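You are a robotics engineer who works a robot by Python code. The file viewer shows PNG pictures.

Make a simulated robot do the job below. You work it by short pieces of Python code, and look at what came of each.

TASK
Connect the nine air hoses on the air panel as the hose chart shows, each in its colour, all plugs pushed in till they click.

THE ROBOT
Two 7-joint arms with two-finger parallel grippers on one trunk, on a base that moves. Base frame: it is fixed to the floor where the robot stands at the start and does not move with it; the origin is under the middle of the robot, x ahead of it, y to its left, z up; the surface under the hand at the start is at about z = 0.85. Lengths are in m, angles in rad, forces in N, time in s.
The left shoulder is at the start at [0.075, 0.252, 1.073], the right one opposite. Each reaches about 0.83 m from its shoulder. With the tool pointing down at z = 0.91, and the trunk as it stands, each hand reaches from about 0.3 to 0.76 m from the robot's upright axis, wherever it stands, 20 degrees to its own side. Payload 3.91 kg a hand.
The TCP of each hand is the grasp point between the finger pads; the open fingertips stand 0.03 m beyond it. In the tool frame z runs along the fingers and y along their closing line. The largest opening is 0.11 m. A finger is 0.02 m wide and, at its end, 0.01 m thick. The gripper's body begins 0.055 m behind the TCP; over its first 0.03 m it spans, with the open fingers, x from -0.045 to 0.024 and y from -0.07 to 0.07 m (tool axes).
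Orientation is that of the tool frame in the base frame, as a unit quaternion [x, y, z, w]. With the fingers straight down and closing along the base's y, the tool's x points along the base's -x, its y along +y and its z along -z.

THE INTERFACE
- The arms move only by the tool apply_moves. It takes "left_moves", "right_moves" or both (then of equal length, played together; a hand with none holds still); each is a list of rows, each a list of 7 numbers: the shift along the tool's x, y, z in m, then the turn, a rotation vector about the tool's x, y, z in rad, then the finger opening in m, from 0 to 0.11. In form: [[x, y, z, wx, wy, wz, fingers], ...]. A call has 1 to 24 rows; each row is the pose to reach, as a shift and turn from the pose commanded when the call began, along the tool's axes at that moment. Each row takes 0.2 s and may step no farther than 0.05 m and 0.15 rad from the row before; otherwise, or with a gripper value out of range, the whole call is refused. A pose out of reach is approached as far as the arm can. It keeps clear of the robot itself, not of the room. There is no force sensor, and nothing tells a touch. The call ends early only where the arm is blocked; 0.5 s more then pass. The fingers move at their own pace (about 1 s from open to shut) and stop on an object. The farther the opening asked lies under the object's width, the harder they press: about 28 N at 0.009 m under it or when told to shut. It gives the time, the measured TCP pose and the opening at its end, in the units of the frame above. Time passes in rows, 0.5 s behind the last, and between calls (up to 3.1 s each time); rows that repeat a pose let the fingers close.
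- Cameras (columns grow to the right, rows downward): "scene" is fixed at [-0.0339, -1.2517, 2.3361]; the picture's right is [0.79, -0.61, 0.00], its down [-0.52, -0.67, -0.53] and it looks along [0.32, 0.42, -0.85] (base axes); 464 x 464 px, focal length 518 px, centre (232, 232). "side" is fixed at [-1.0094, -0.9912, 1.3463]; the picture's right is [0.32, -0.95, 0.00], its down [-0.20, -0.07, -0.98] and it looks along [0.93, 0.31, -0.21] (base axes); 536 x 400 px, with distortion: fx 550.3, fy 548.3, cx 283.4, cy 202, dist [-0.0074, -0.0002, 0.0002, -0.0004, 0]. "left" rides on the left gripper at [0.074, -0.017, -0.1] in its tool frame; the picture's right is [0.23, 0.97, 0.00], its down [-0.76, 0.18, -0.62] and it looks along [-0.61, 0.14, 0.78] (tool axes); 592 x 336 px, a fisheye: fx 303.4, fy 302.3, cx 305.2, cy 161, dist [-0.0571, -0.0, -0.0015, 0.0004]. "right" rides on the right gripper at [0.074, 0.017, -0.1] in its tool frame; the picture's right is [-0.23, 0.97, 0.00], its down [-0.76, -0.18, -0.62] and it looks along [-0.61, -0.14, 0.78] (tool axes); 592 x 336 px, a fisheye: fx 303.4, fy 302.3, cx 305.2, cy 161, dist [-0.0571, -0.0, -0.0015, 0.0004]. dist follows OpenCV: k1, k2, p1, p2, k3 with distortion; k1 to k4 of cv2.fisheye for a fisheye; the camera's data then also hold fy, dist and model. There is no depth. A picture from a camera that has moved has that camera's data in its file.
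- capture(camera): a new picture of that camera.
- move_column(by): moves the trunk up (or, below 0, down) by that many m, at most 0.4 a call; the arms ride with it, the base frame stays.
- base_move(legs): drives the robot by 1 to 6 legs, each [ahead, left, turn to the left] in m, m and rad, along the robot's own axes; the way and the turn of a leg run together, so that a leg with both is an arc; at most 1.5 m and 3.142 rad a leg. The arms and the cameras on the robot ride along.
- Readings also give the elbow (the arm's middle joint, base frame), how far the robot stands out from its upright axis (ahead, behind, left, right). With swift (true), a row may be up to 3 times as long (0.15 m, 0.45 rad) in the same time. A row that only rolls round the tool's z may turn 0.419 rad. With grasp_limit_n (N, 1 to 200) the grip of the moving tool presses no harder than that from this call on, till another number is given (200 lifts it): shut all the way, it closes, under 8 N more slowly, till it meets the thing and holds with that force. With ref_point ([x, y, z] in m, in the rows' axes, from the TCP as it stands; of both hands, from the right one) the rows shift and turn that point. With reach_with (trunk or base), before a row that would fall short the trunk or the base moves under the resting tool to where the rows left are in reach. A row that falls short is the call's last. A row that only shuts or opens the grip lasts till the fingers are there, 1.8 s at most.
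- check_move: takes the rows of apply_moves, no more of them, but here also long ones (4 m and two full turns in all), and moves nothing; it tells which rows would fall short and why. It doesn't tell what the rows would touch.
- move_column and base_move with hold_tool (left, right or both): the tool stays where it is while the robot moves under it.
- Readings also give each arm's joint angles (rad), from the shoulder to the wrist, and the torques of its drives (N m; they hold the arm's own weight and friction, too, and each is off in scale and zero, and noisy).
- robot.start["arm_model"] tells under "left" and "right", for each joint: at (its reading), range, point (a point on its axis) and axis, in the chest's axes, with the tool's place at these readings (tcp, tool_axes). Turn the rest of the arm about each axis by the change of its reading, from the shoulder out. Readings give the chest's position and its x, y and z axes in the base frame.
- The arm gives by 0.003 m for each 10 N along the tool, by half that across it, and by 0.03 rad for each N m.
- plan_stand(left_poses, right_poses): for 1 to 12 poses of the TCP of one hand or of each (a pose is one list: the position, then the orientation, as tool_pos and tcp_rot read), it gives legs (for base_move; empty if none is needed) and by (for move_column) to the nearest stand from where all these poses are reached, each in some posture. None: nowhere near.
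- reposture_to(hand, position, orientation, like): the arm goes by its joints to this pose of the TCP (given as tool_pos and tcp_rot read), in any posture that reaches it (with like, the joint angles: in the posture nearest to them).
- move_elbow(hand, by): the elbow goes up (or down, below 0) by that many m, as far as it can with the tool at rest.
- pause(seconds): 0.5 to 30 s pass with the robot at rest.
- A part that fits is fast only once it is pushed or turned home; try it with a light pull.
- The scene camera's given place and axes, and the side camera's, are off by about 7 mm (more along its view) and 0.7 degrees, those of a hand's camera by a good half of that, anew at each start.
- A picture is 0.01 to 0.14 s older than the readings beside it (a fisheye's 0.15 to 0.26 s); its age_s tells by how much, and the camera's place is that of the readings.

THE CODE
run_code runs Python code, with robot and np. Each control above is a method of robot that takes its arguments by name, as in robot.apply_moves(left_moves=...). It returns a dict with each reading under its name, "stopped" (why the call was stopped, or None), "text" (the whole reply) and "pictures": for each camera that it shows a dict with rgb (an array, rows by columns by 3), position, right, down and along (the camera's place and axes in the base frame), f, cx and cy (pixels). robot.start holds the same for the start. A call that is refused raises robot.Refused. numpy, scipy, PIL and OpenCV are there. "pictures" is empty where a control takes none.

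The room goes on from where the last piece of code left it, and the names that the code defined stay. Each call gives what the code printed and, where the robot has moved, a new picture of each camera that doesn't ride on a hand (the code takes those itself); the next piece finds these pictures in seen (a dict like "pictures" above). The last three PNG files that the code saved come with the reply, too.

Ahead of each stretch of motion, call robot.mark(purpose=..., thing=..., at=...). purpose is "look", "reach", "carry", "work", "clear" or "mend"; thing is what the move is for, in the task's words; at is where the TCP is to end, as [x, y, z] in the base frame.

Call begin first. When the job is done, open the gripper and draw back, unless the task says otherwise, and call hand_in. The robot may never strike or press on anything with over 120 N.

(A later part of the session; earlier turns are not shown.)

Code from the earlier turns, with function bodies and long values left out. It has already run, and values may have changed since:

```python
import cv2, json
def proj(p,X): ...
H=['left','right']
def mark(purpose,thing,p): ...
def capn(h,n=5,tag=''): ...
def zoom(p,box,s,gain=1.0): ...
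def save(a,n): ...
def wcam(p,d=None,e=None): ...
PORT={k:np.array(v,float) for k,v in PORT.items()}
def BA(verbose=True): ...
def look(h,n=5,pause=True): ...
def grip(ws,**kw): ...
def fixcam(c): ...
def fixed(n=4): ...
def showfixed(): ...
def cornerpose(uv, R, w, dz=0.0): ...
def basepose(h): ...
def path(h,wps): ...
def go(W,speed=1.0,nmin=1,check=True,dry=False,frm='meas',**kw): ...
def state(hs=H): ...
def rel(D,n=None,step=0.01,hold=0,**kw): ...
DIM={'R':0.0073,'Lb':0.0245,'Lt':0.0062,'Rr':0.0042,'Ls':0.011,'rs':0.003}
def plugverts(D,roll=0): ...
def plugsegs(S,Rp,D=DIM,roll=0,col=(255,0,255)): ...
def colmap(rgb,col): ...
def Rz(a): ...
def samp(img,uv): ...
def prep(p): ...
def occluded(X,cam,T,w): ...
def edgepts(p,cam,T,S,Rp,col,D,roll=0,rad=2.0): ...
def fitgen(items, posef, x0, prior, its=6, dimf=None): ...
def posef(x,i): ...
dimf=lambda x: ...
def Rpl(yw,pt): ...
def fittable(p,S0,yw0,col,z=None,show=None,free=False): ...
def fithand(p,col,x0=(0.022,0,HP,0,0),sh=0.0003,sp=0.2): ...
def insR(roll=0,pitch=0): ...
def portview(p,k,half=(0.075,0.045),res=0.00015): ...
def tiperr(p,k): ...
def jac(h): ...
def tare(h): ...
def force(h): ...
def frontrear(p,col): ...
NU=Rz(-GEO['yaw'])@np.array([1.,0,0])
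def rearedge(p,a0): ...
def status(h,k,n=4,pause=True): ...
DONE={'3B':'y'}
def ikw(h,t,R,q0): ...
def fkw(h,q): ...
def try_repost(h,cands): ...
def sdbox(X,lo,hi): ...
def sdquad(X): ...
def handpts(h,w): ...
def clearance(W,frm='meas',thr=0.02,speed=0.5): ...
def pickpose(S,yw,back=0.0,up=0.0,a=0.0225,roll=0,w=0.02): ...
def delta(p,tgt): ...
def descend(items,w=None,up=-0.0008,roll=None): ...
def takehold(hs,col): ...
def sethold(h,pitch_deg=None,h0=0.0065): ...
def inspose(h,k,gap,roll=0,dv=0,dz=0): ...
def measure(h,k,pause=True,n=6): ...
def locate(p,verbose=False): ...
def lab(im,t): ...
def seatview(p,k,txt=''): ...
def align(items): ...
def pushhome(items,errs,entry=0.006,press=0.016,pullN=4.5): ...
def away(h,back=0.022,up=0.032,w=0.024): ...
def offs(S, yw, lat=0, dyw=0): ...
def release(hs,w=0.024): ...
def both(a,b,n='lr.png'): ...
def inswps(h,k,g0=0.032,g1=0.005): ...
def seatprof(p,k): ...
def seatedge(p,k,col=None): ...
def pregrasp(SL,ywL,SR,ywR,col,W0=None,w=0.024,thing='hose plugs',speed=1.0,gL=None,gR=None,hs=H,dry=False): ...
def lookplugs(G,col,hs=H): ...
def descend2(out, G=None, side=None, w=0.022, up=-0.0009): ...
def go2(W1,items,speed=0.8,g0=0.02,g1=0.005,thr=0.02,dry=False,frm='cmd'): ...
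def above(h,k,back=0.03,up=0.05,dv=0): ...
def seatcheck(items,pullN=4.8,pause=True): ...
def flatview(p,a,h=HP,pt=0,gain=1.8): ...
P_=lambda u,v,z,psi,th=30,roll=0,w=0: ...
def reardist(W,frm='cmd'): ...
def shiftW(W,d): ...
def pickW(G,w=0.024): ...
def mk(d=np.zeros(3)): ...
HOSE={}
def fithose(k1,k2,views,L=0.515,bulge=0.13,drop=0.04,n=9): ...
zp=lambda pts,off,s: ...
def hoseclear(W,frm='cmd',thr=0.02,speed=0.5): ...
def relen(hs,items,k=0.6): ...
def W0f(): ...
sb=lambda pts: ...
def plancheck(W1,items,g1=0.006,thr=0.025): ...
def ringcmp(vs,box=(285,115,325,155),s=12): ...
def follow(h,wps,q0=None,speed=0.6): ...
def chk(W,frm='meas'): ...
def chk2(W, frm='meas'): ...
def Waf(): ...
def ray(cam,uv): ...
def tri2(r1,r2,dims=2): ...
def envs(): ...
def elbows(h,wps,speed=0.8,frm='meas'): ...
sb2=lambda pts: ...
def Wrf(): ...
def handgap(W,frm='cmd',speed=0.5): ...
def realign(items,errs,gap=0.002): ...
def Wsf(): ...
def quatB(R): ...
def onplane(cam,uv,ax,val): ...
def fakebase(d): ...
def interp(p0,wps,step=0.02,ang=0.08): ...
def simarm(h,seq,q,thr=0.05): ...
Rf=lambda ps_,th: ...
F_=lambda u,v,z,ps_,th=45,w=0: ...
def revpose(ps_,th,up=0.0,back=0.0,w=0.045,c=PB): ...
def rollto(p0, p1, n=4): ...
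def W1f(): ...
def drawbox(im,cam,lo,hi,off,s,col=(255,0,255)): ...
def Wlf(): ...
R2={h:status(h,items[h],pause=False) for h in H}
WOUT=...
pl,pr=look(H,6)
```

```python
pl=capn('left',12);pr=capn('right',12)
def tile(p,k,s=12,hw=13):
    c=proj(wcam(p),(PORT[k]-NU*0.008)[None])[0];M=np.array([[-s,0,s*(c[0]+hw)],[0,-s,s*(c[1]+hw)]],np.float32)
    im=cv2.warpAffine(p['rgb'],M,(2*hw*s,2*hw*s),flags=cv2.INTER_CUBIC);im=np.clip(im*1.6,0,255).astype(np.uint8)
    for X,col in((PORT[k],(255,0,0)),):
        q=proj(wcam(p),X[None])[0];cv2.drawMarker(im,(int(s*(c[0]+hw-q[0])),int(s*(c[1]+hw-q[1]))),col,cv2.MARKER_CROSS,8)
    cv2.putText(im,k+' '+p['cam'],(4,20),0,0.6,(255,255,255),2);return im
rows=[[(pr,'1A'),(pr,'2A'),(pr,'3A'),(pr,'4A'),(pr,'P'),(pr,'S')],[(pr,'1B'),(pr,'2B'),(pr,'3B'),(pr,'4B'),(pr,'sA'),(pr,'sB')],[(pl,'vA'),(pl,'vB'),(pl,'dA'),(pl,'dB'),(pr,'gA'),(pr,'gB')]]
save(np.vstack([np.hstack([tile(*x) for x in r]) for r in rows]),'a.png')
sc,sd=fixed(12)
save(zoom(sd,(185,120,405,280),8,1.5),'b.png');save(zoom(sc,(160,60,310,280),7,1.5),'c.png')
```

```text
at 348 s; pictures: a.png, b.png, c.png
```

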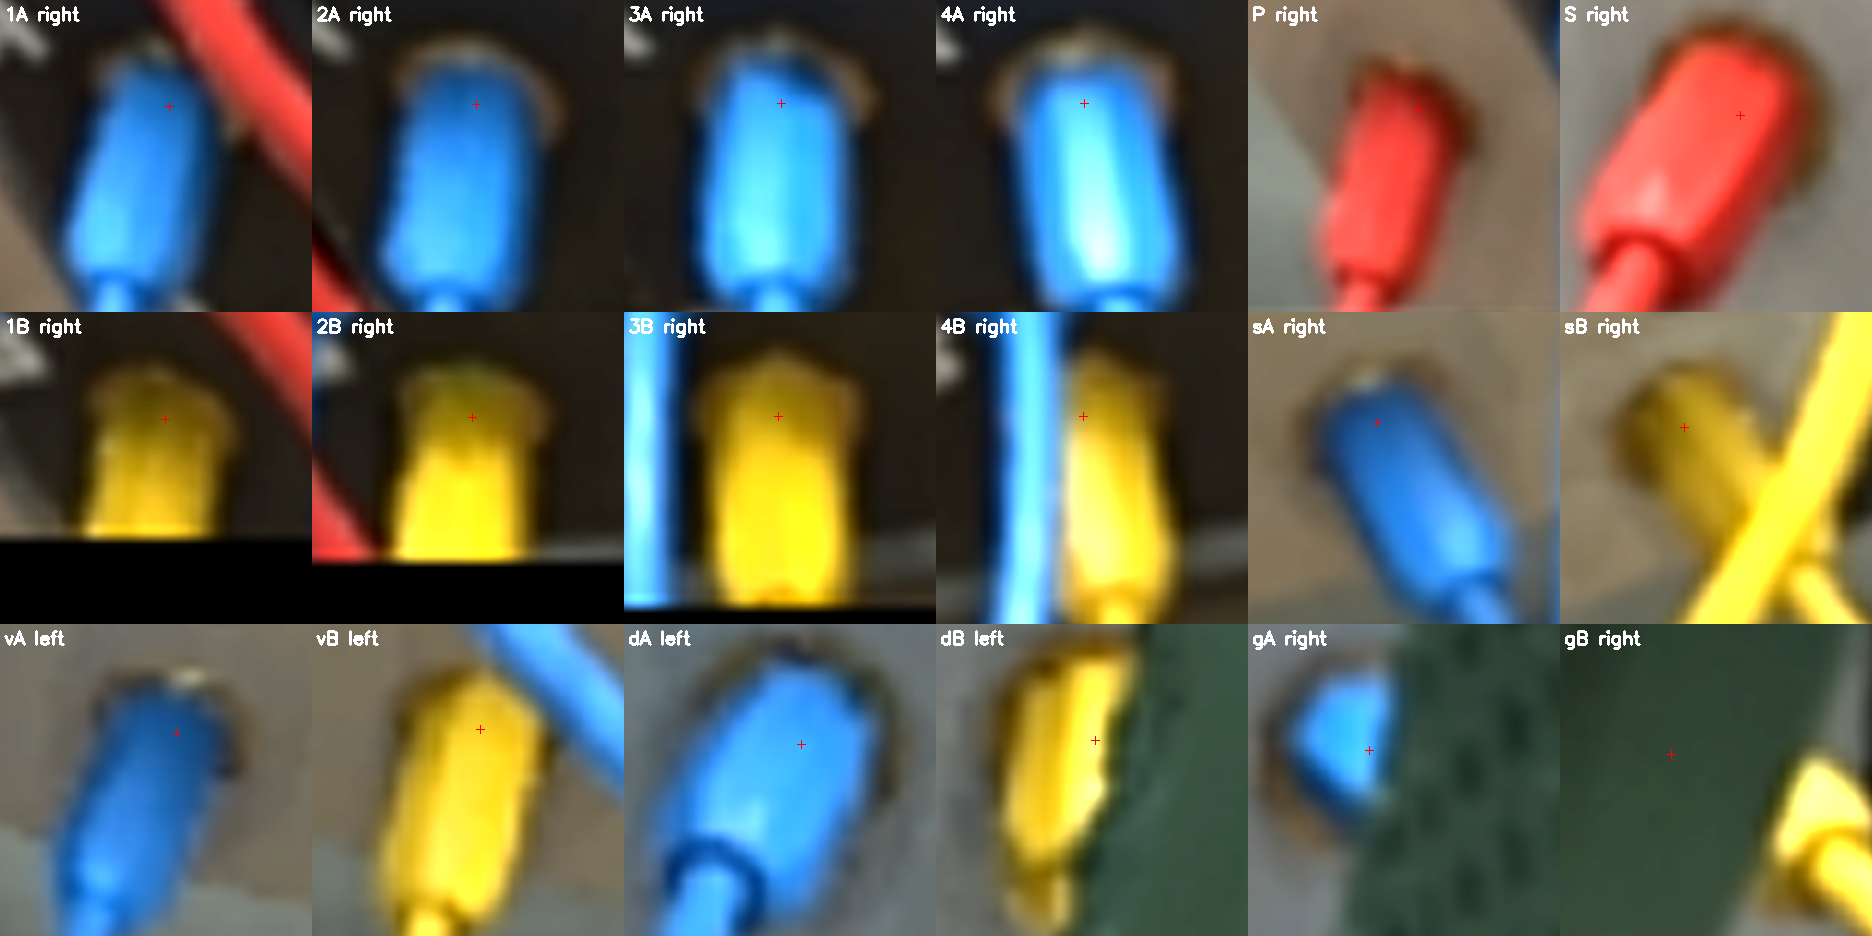

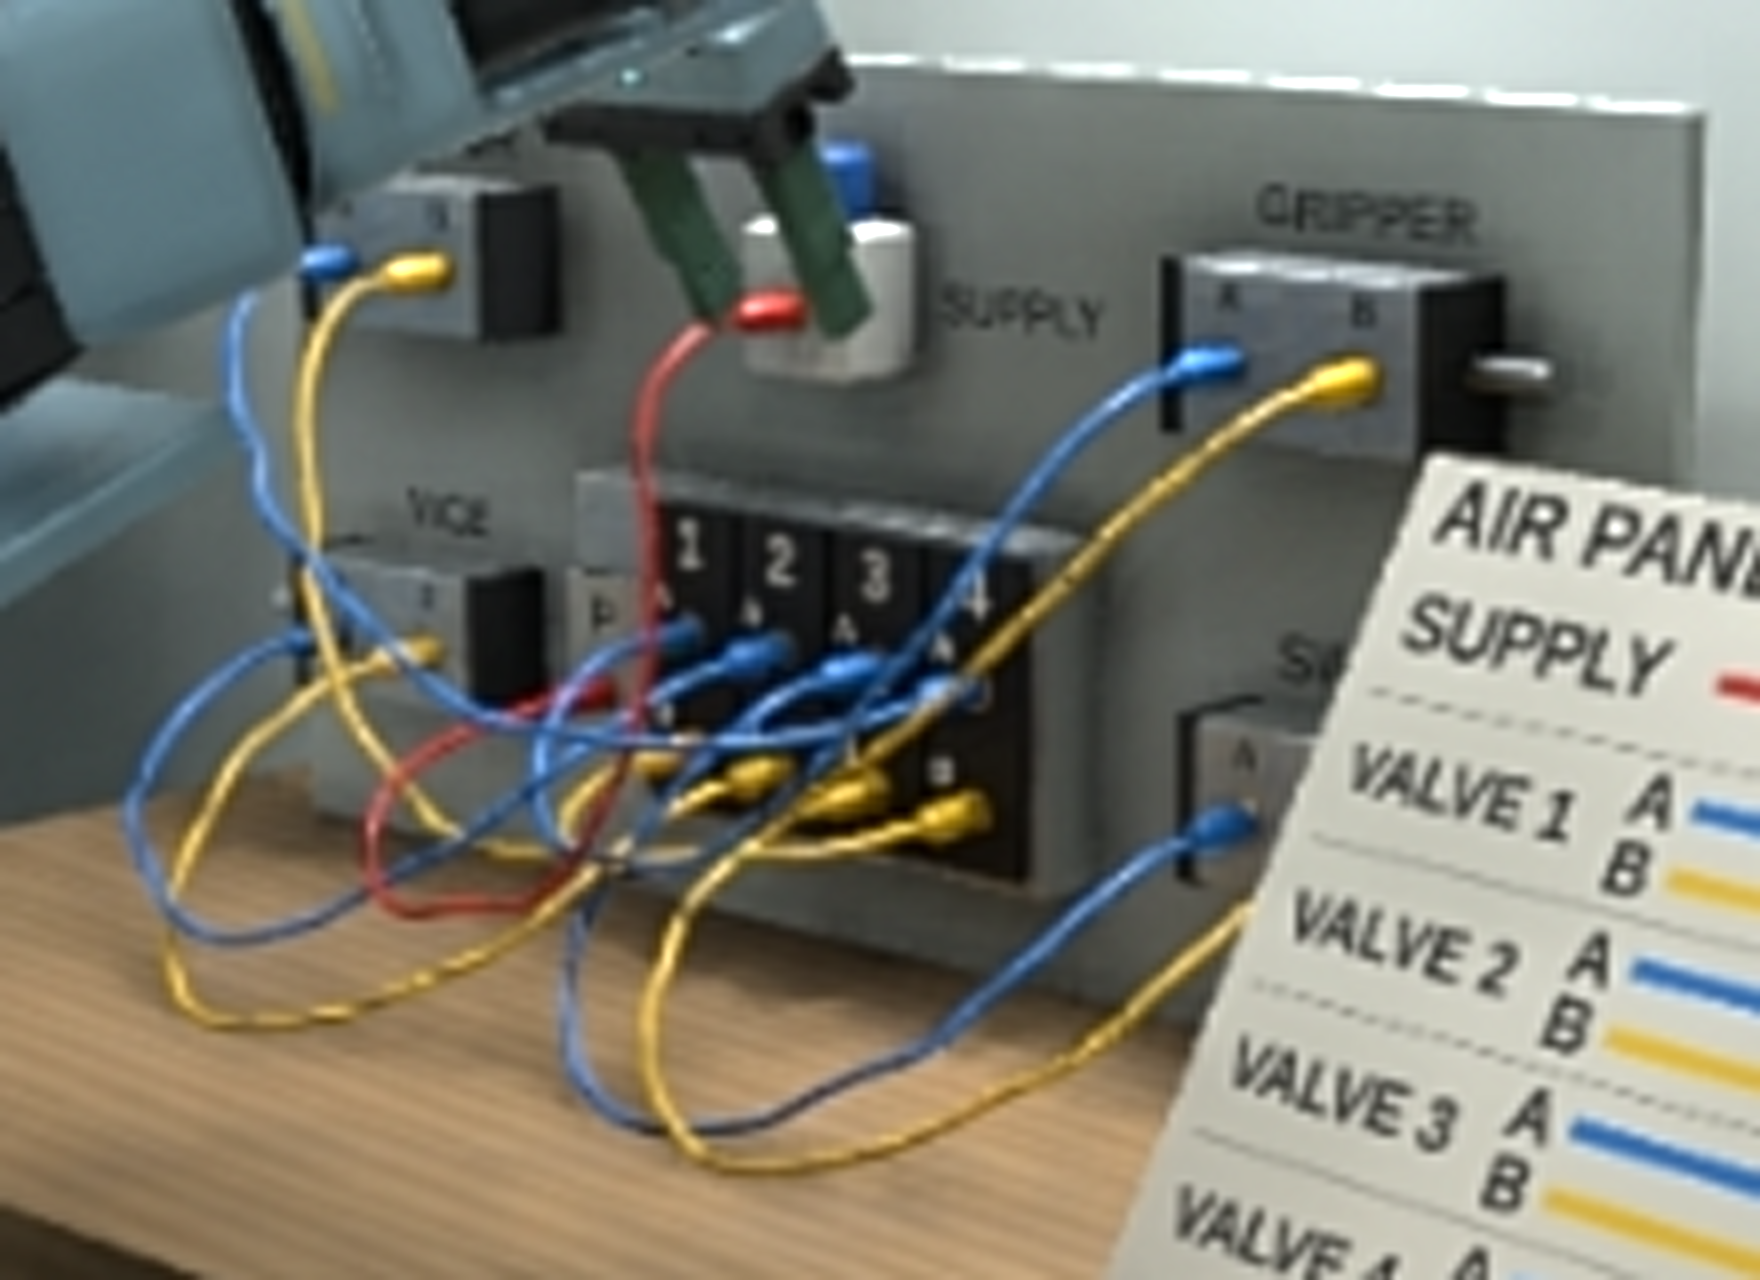

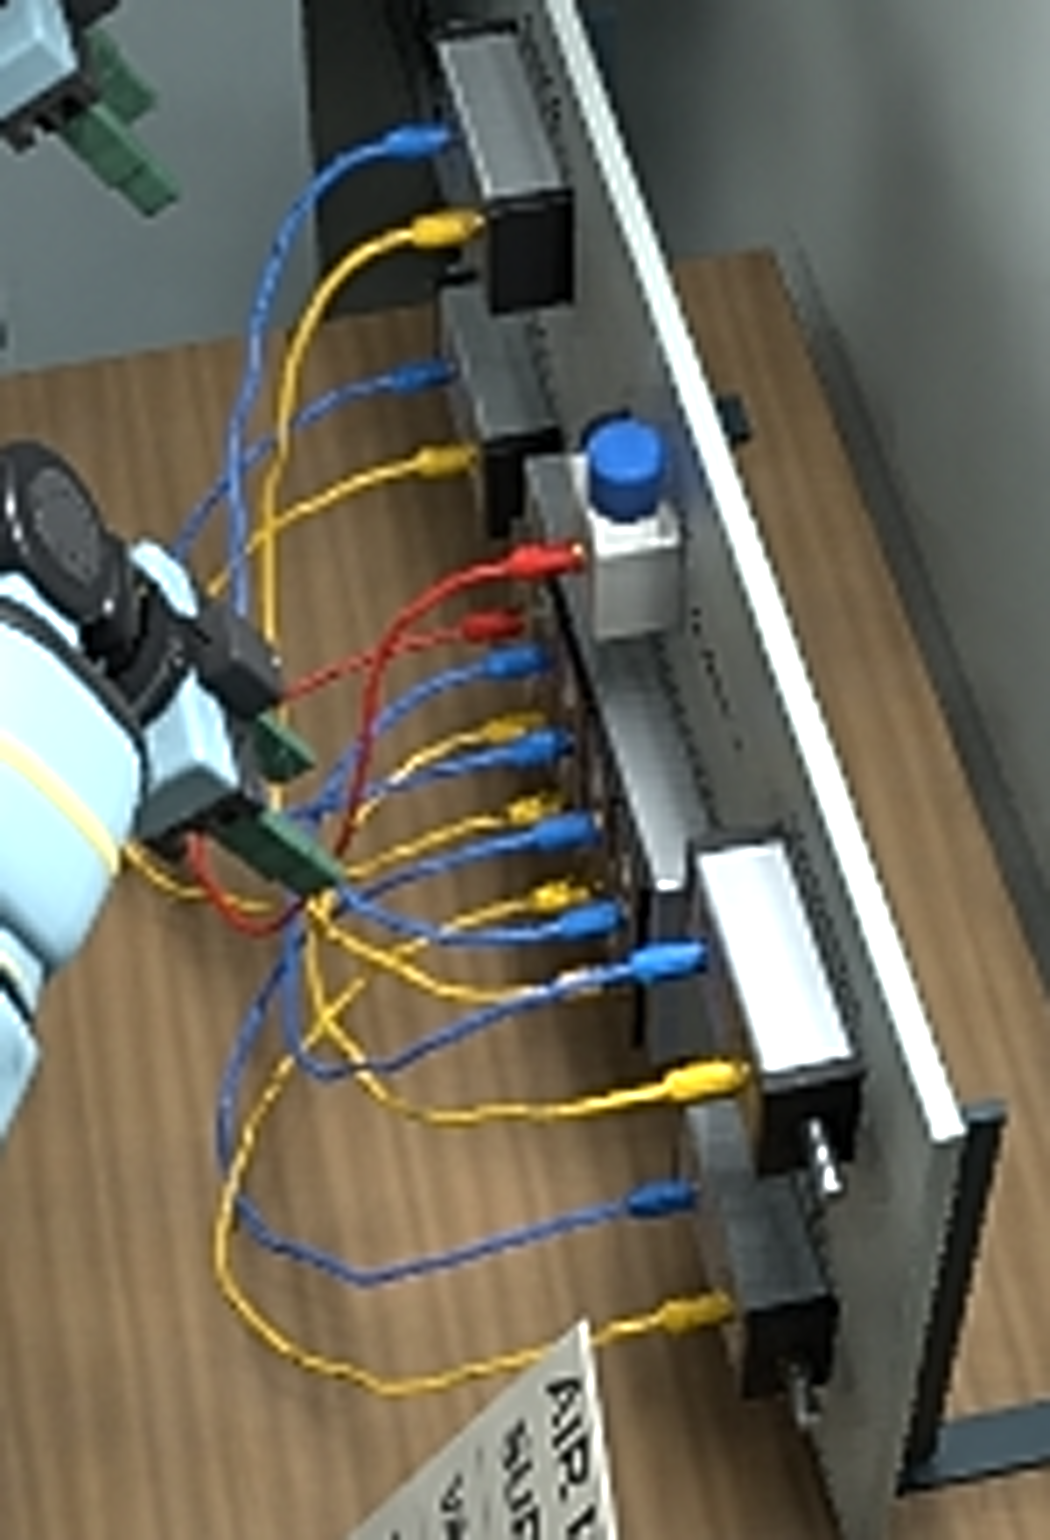

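```python
print(DIM)
s0=robot.start['pictures']
save(np.vstack([np.hstack([cv2.resize(s0['scene']['rgb'],None,fx=2,fy=2),cv2.resize(sc['rgb'],None,fx=2,fy=2)]),
 cv2.resize(np.hstack([s0['side']['rgb'],sd['rgb']]),(1856,693))]),'a.png')
save(zoom(sd,(320,170,520,340),7,1.3),'b.png')
# plug outline at the seated depth
def tile2(p,k,s=12,hw=20):
    cam=wcam(p);c=proj(cam,(PORT[k]-NU*0.012)[None])[0];M=np.array([[-s,0,s*(c[0]+hw)],[0,-s,s*(c[1]+hw)]],np.float32)
    im=cv2.warpAffine(p['rgb'],M,(2*hw*s,2*hw*s),flags=cv2.INTER_CUBIC);im=np.clip(im*1.3,0,255).astype(np.uint8)
    a=np.linspace(0,2*np.pi,40);vv=np.array([-NU[1],NU[0],0])
    for d,r,col in((0,0.0091,(255,0,0)),(DIM.get('Lb',0.03),0.0065,(255,0,255))):
        q=proj(cam,PORT[k]-NU*d+r*(np.outer(np.cos(a),vv)+np.outer(np.sin(a),[0,0,1])));cv2.polylines(im,[(s*(c+hw-q)).astype(np.int32)],True,col,1,cv2.LINE_AA)
    cv2.putText(im,k,(4,20),0,0.6,(255,255,255),2);return im
save(np.vstack([np.hstack([tile2(*x) for x in r]) for r in([(pr,'gA'),(pr,'gB'),(pr,'sA'),(pr,'sB')],[(pr,'S'),(pr,'4A'),(pl,'dA'),(pl,'dB')])]),'c.png')
```

```text
{'R': 0.0068, 'Lb': 0.0236, 'Lt': 0.0063, 'Rr': 0.0041, 'Ls': 0.012, 'rs': 0.003}
at 348 s; pictures: a.png, b.png, c.png
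```

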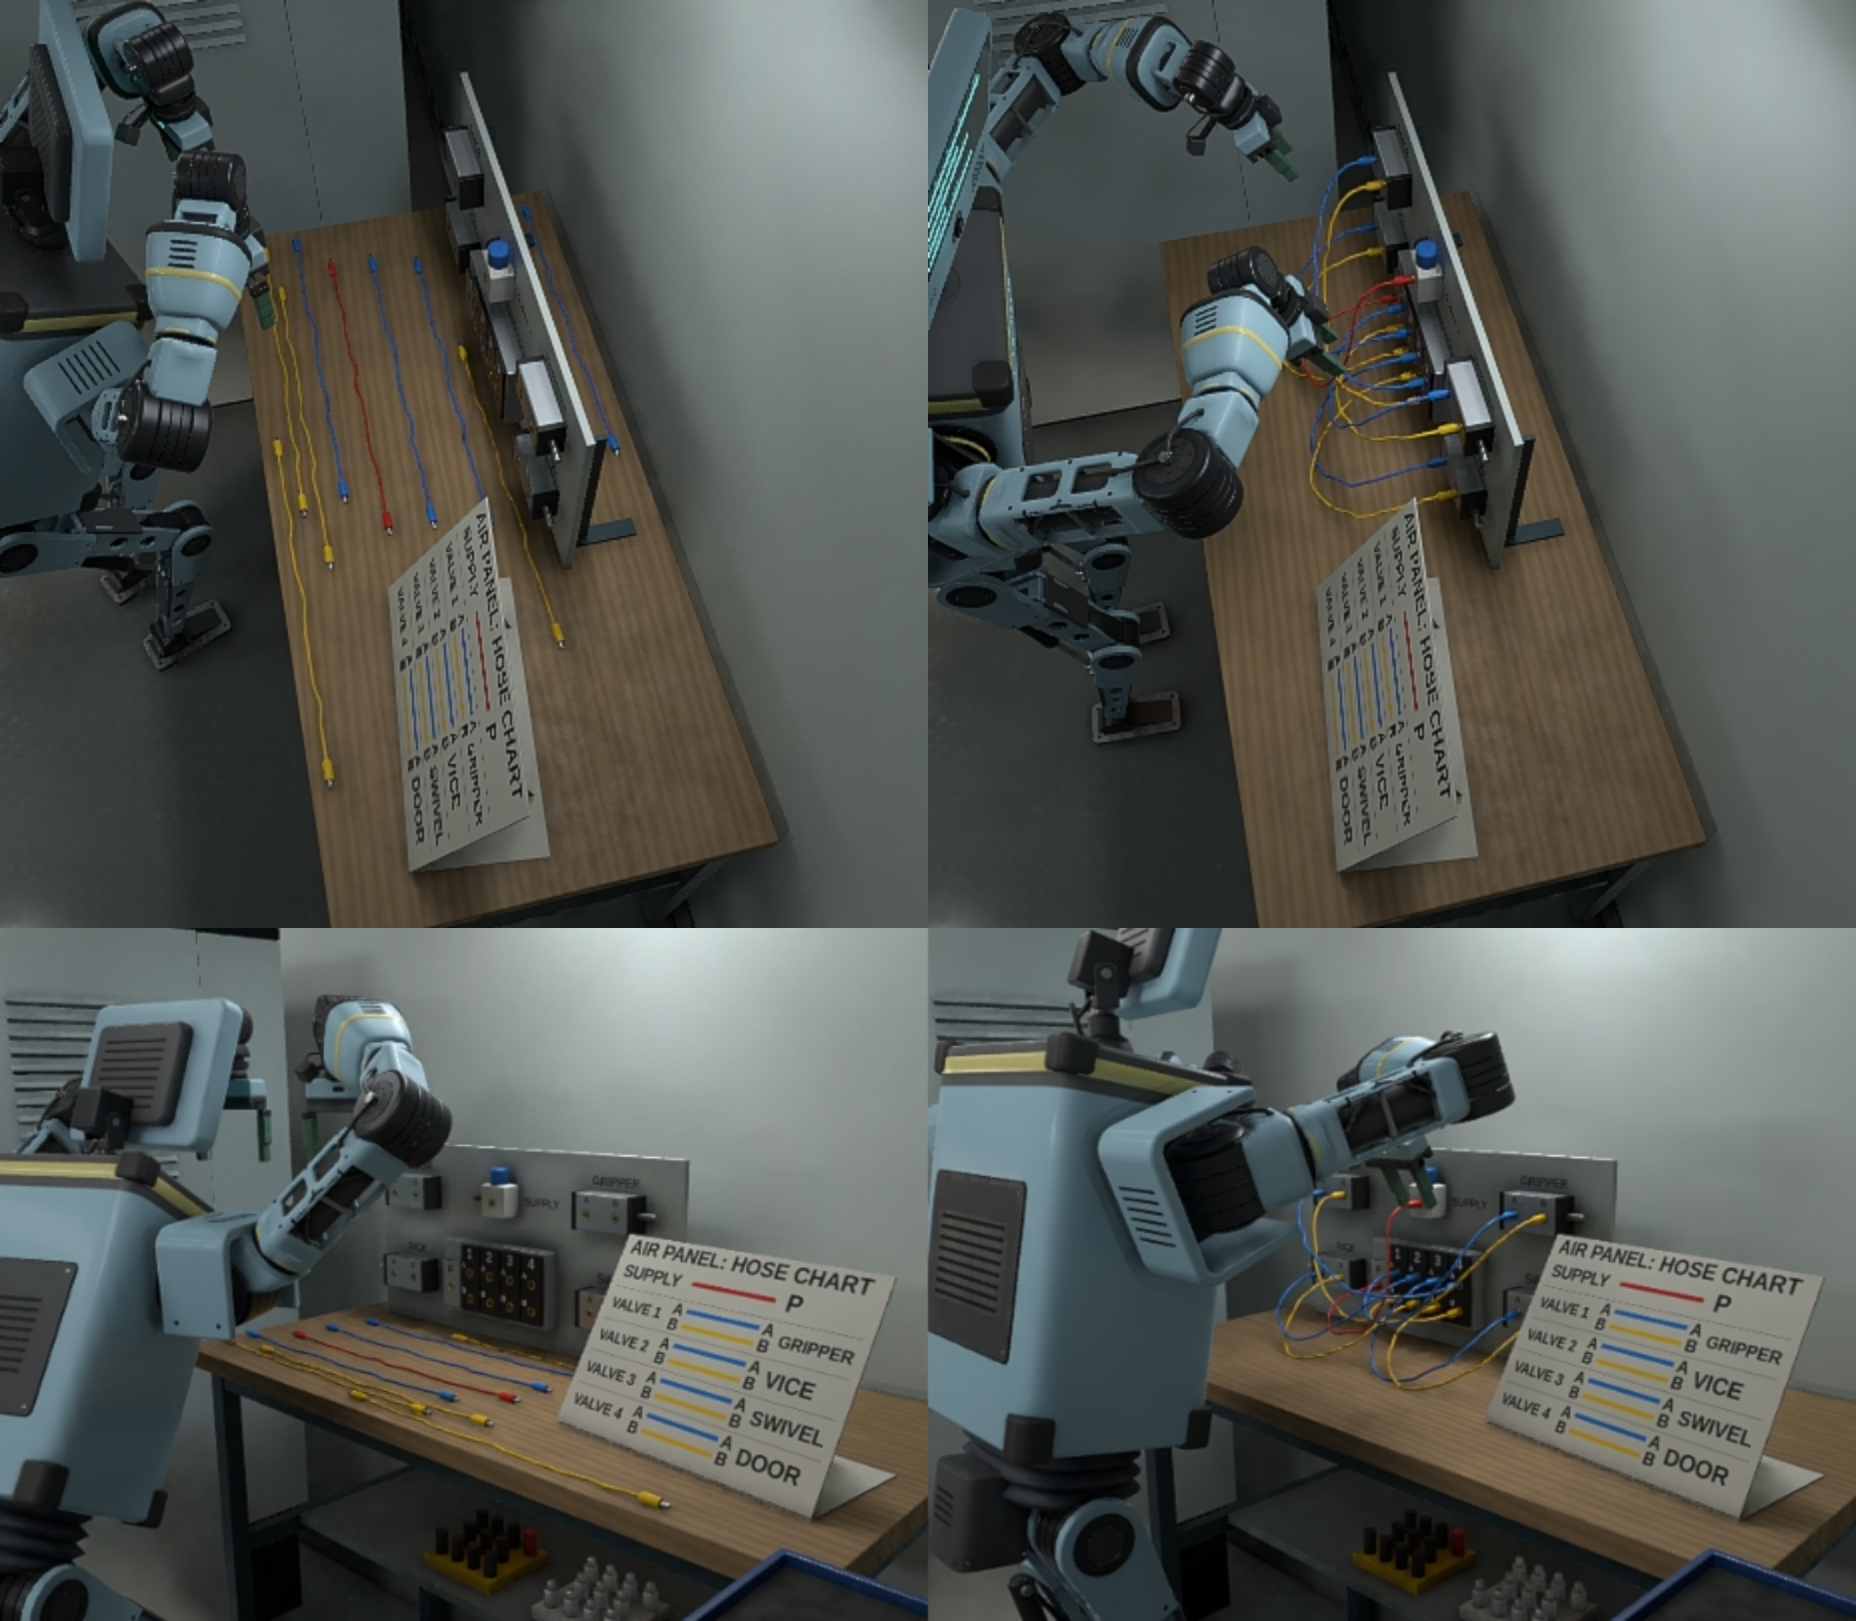

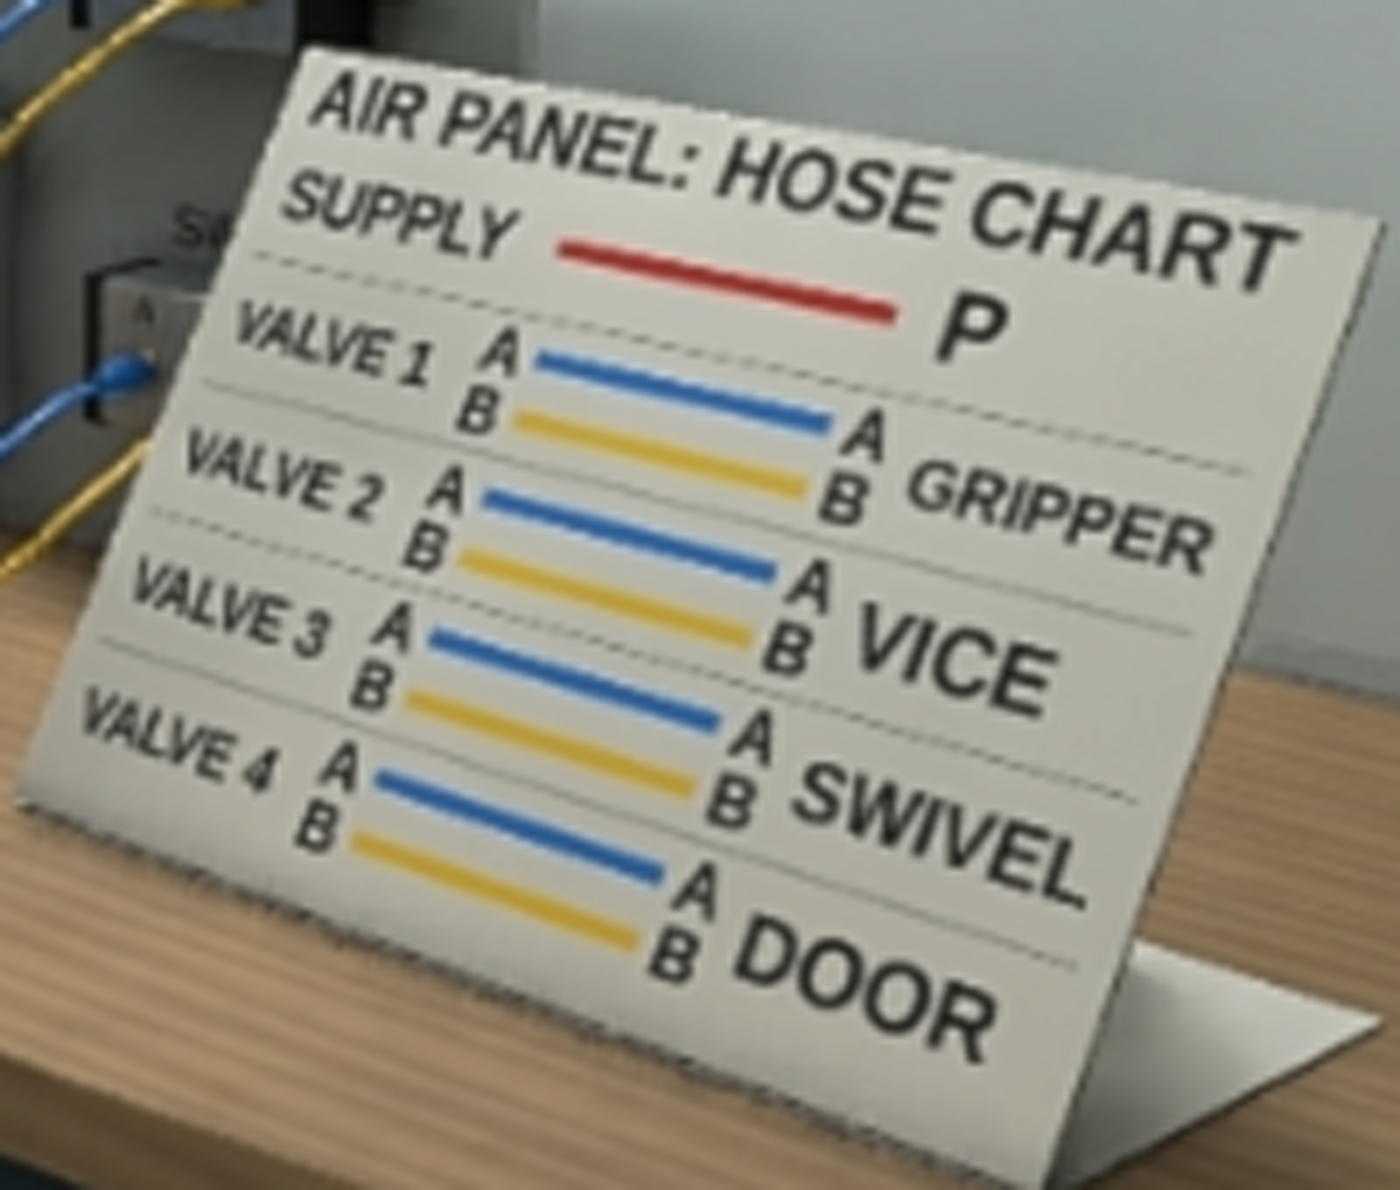

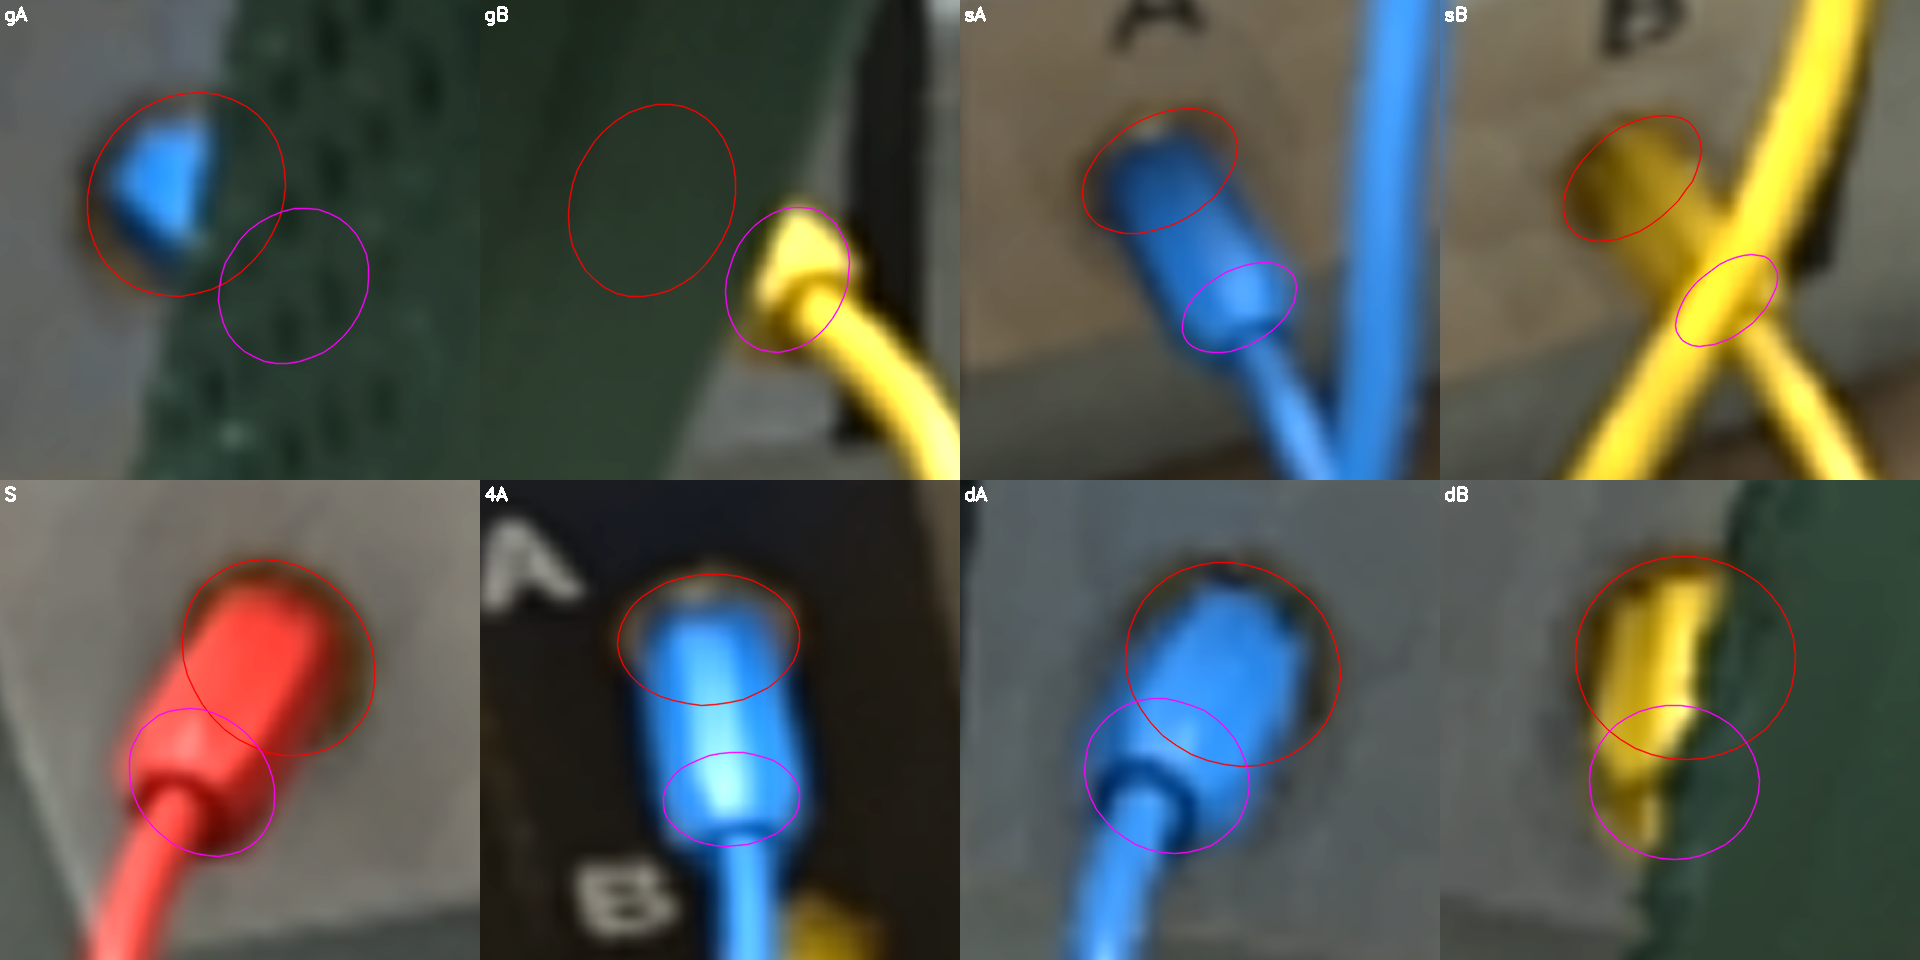

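```python
save(np.vstack([np.hstack([tile2(*x,s=9) for x in r]) for r in([(pr,'1A'),(pr,'2A'),(pr,'3A'),(pr,'P'),(pl,'vA')],[(pr,'1B'),(pr,'2B'),(pr,'3B'),(pr,'4B'),(pl,'vB')])]),'a.png')
q=R2['right'][0]
save(np.hstack([tile2(q,k,s=6,hw=36) for k in('1B','2B','3B','4B')]),'b.png')
```

```text
at 348 s; pictures: a.png, b.png
```

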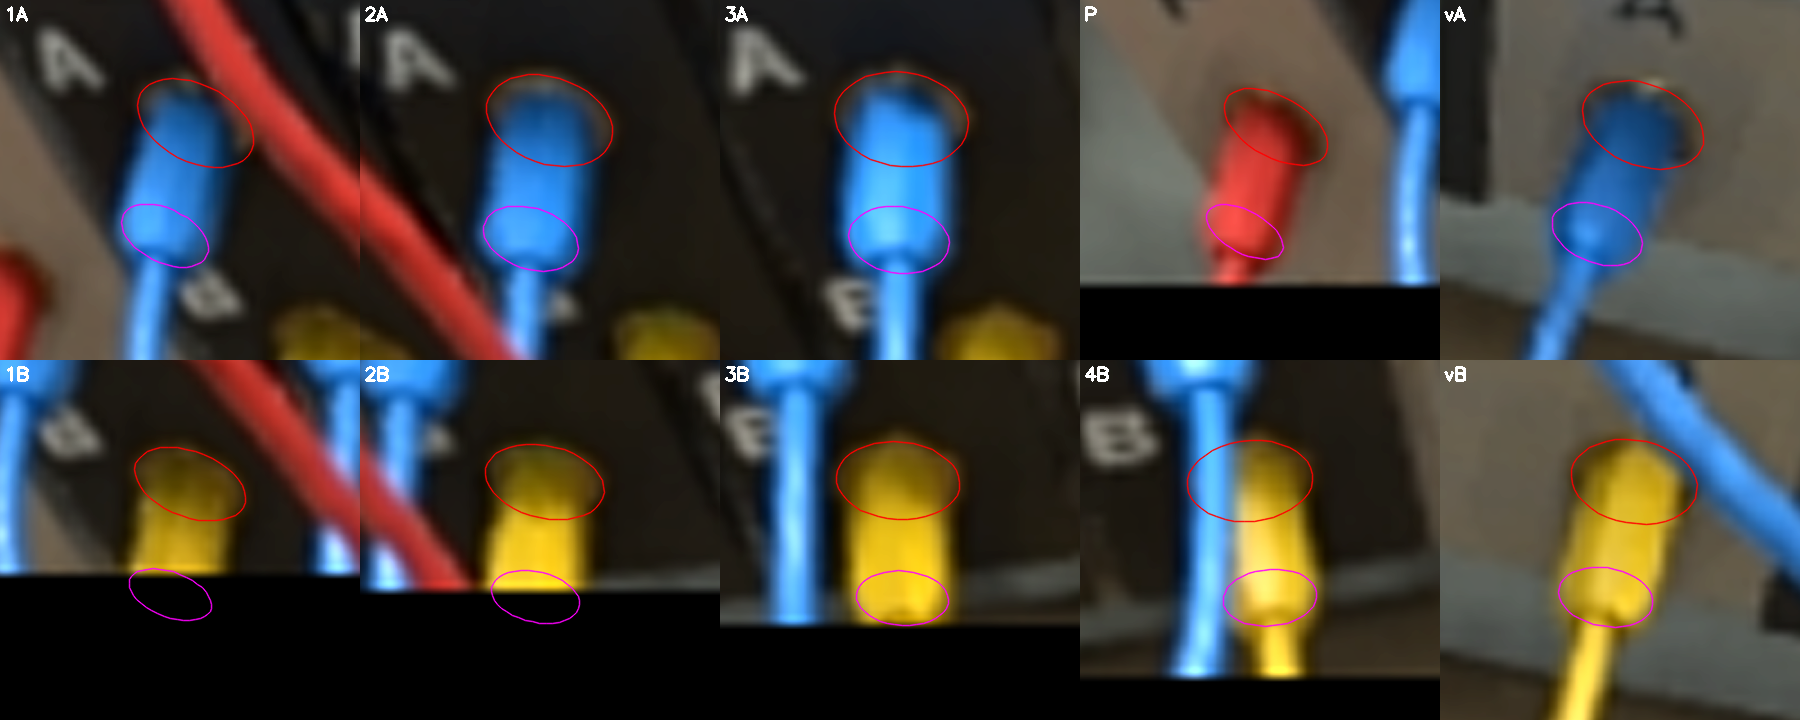

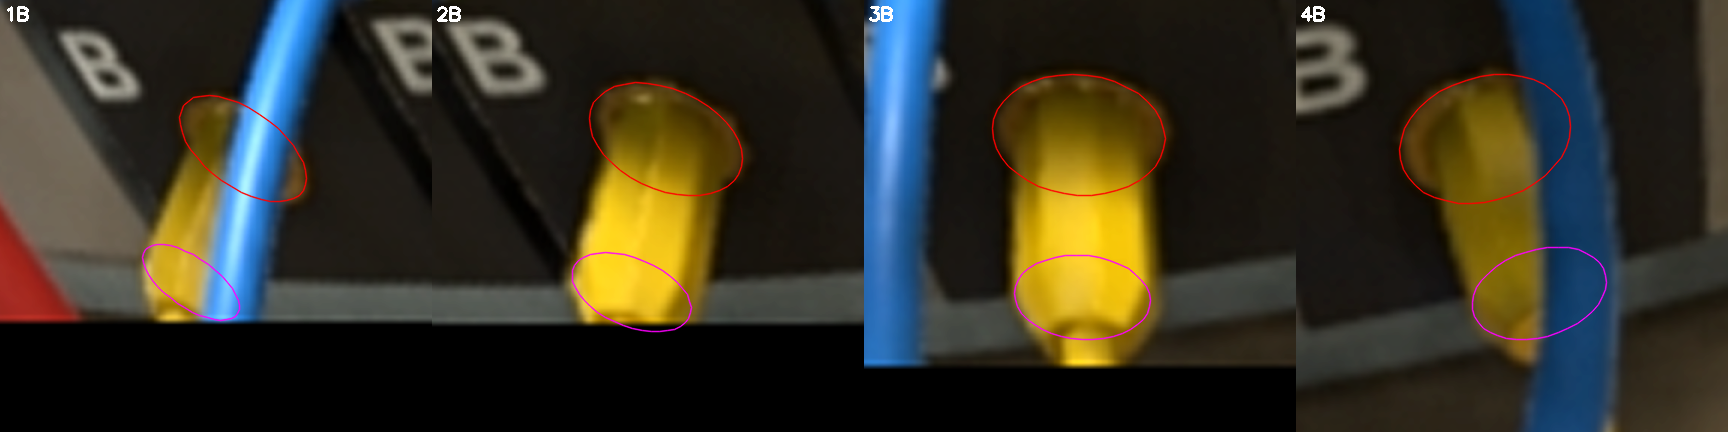

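Request:
hand_in()

```text
Handed in.
```

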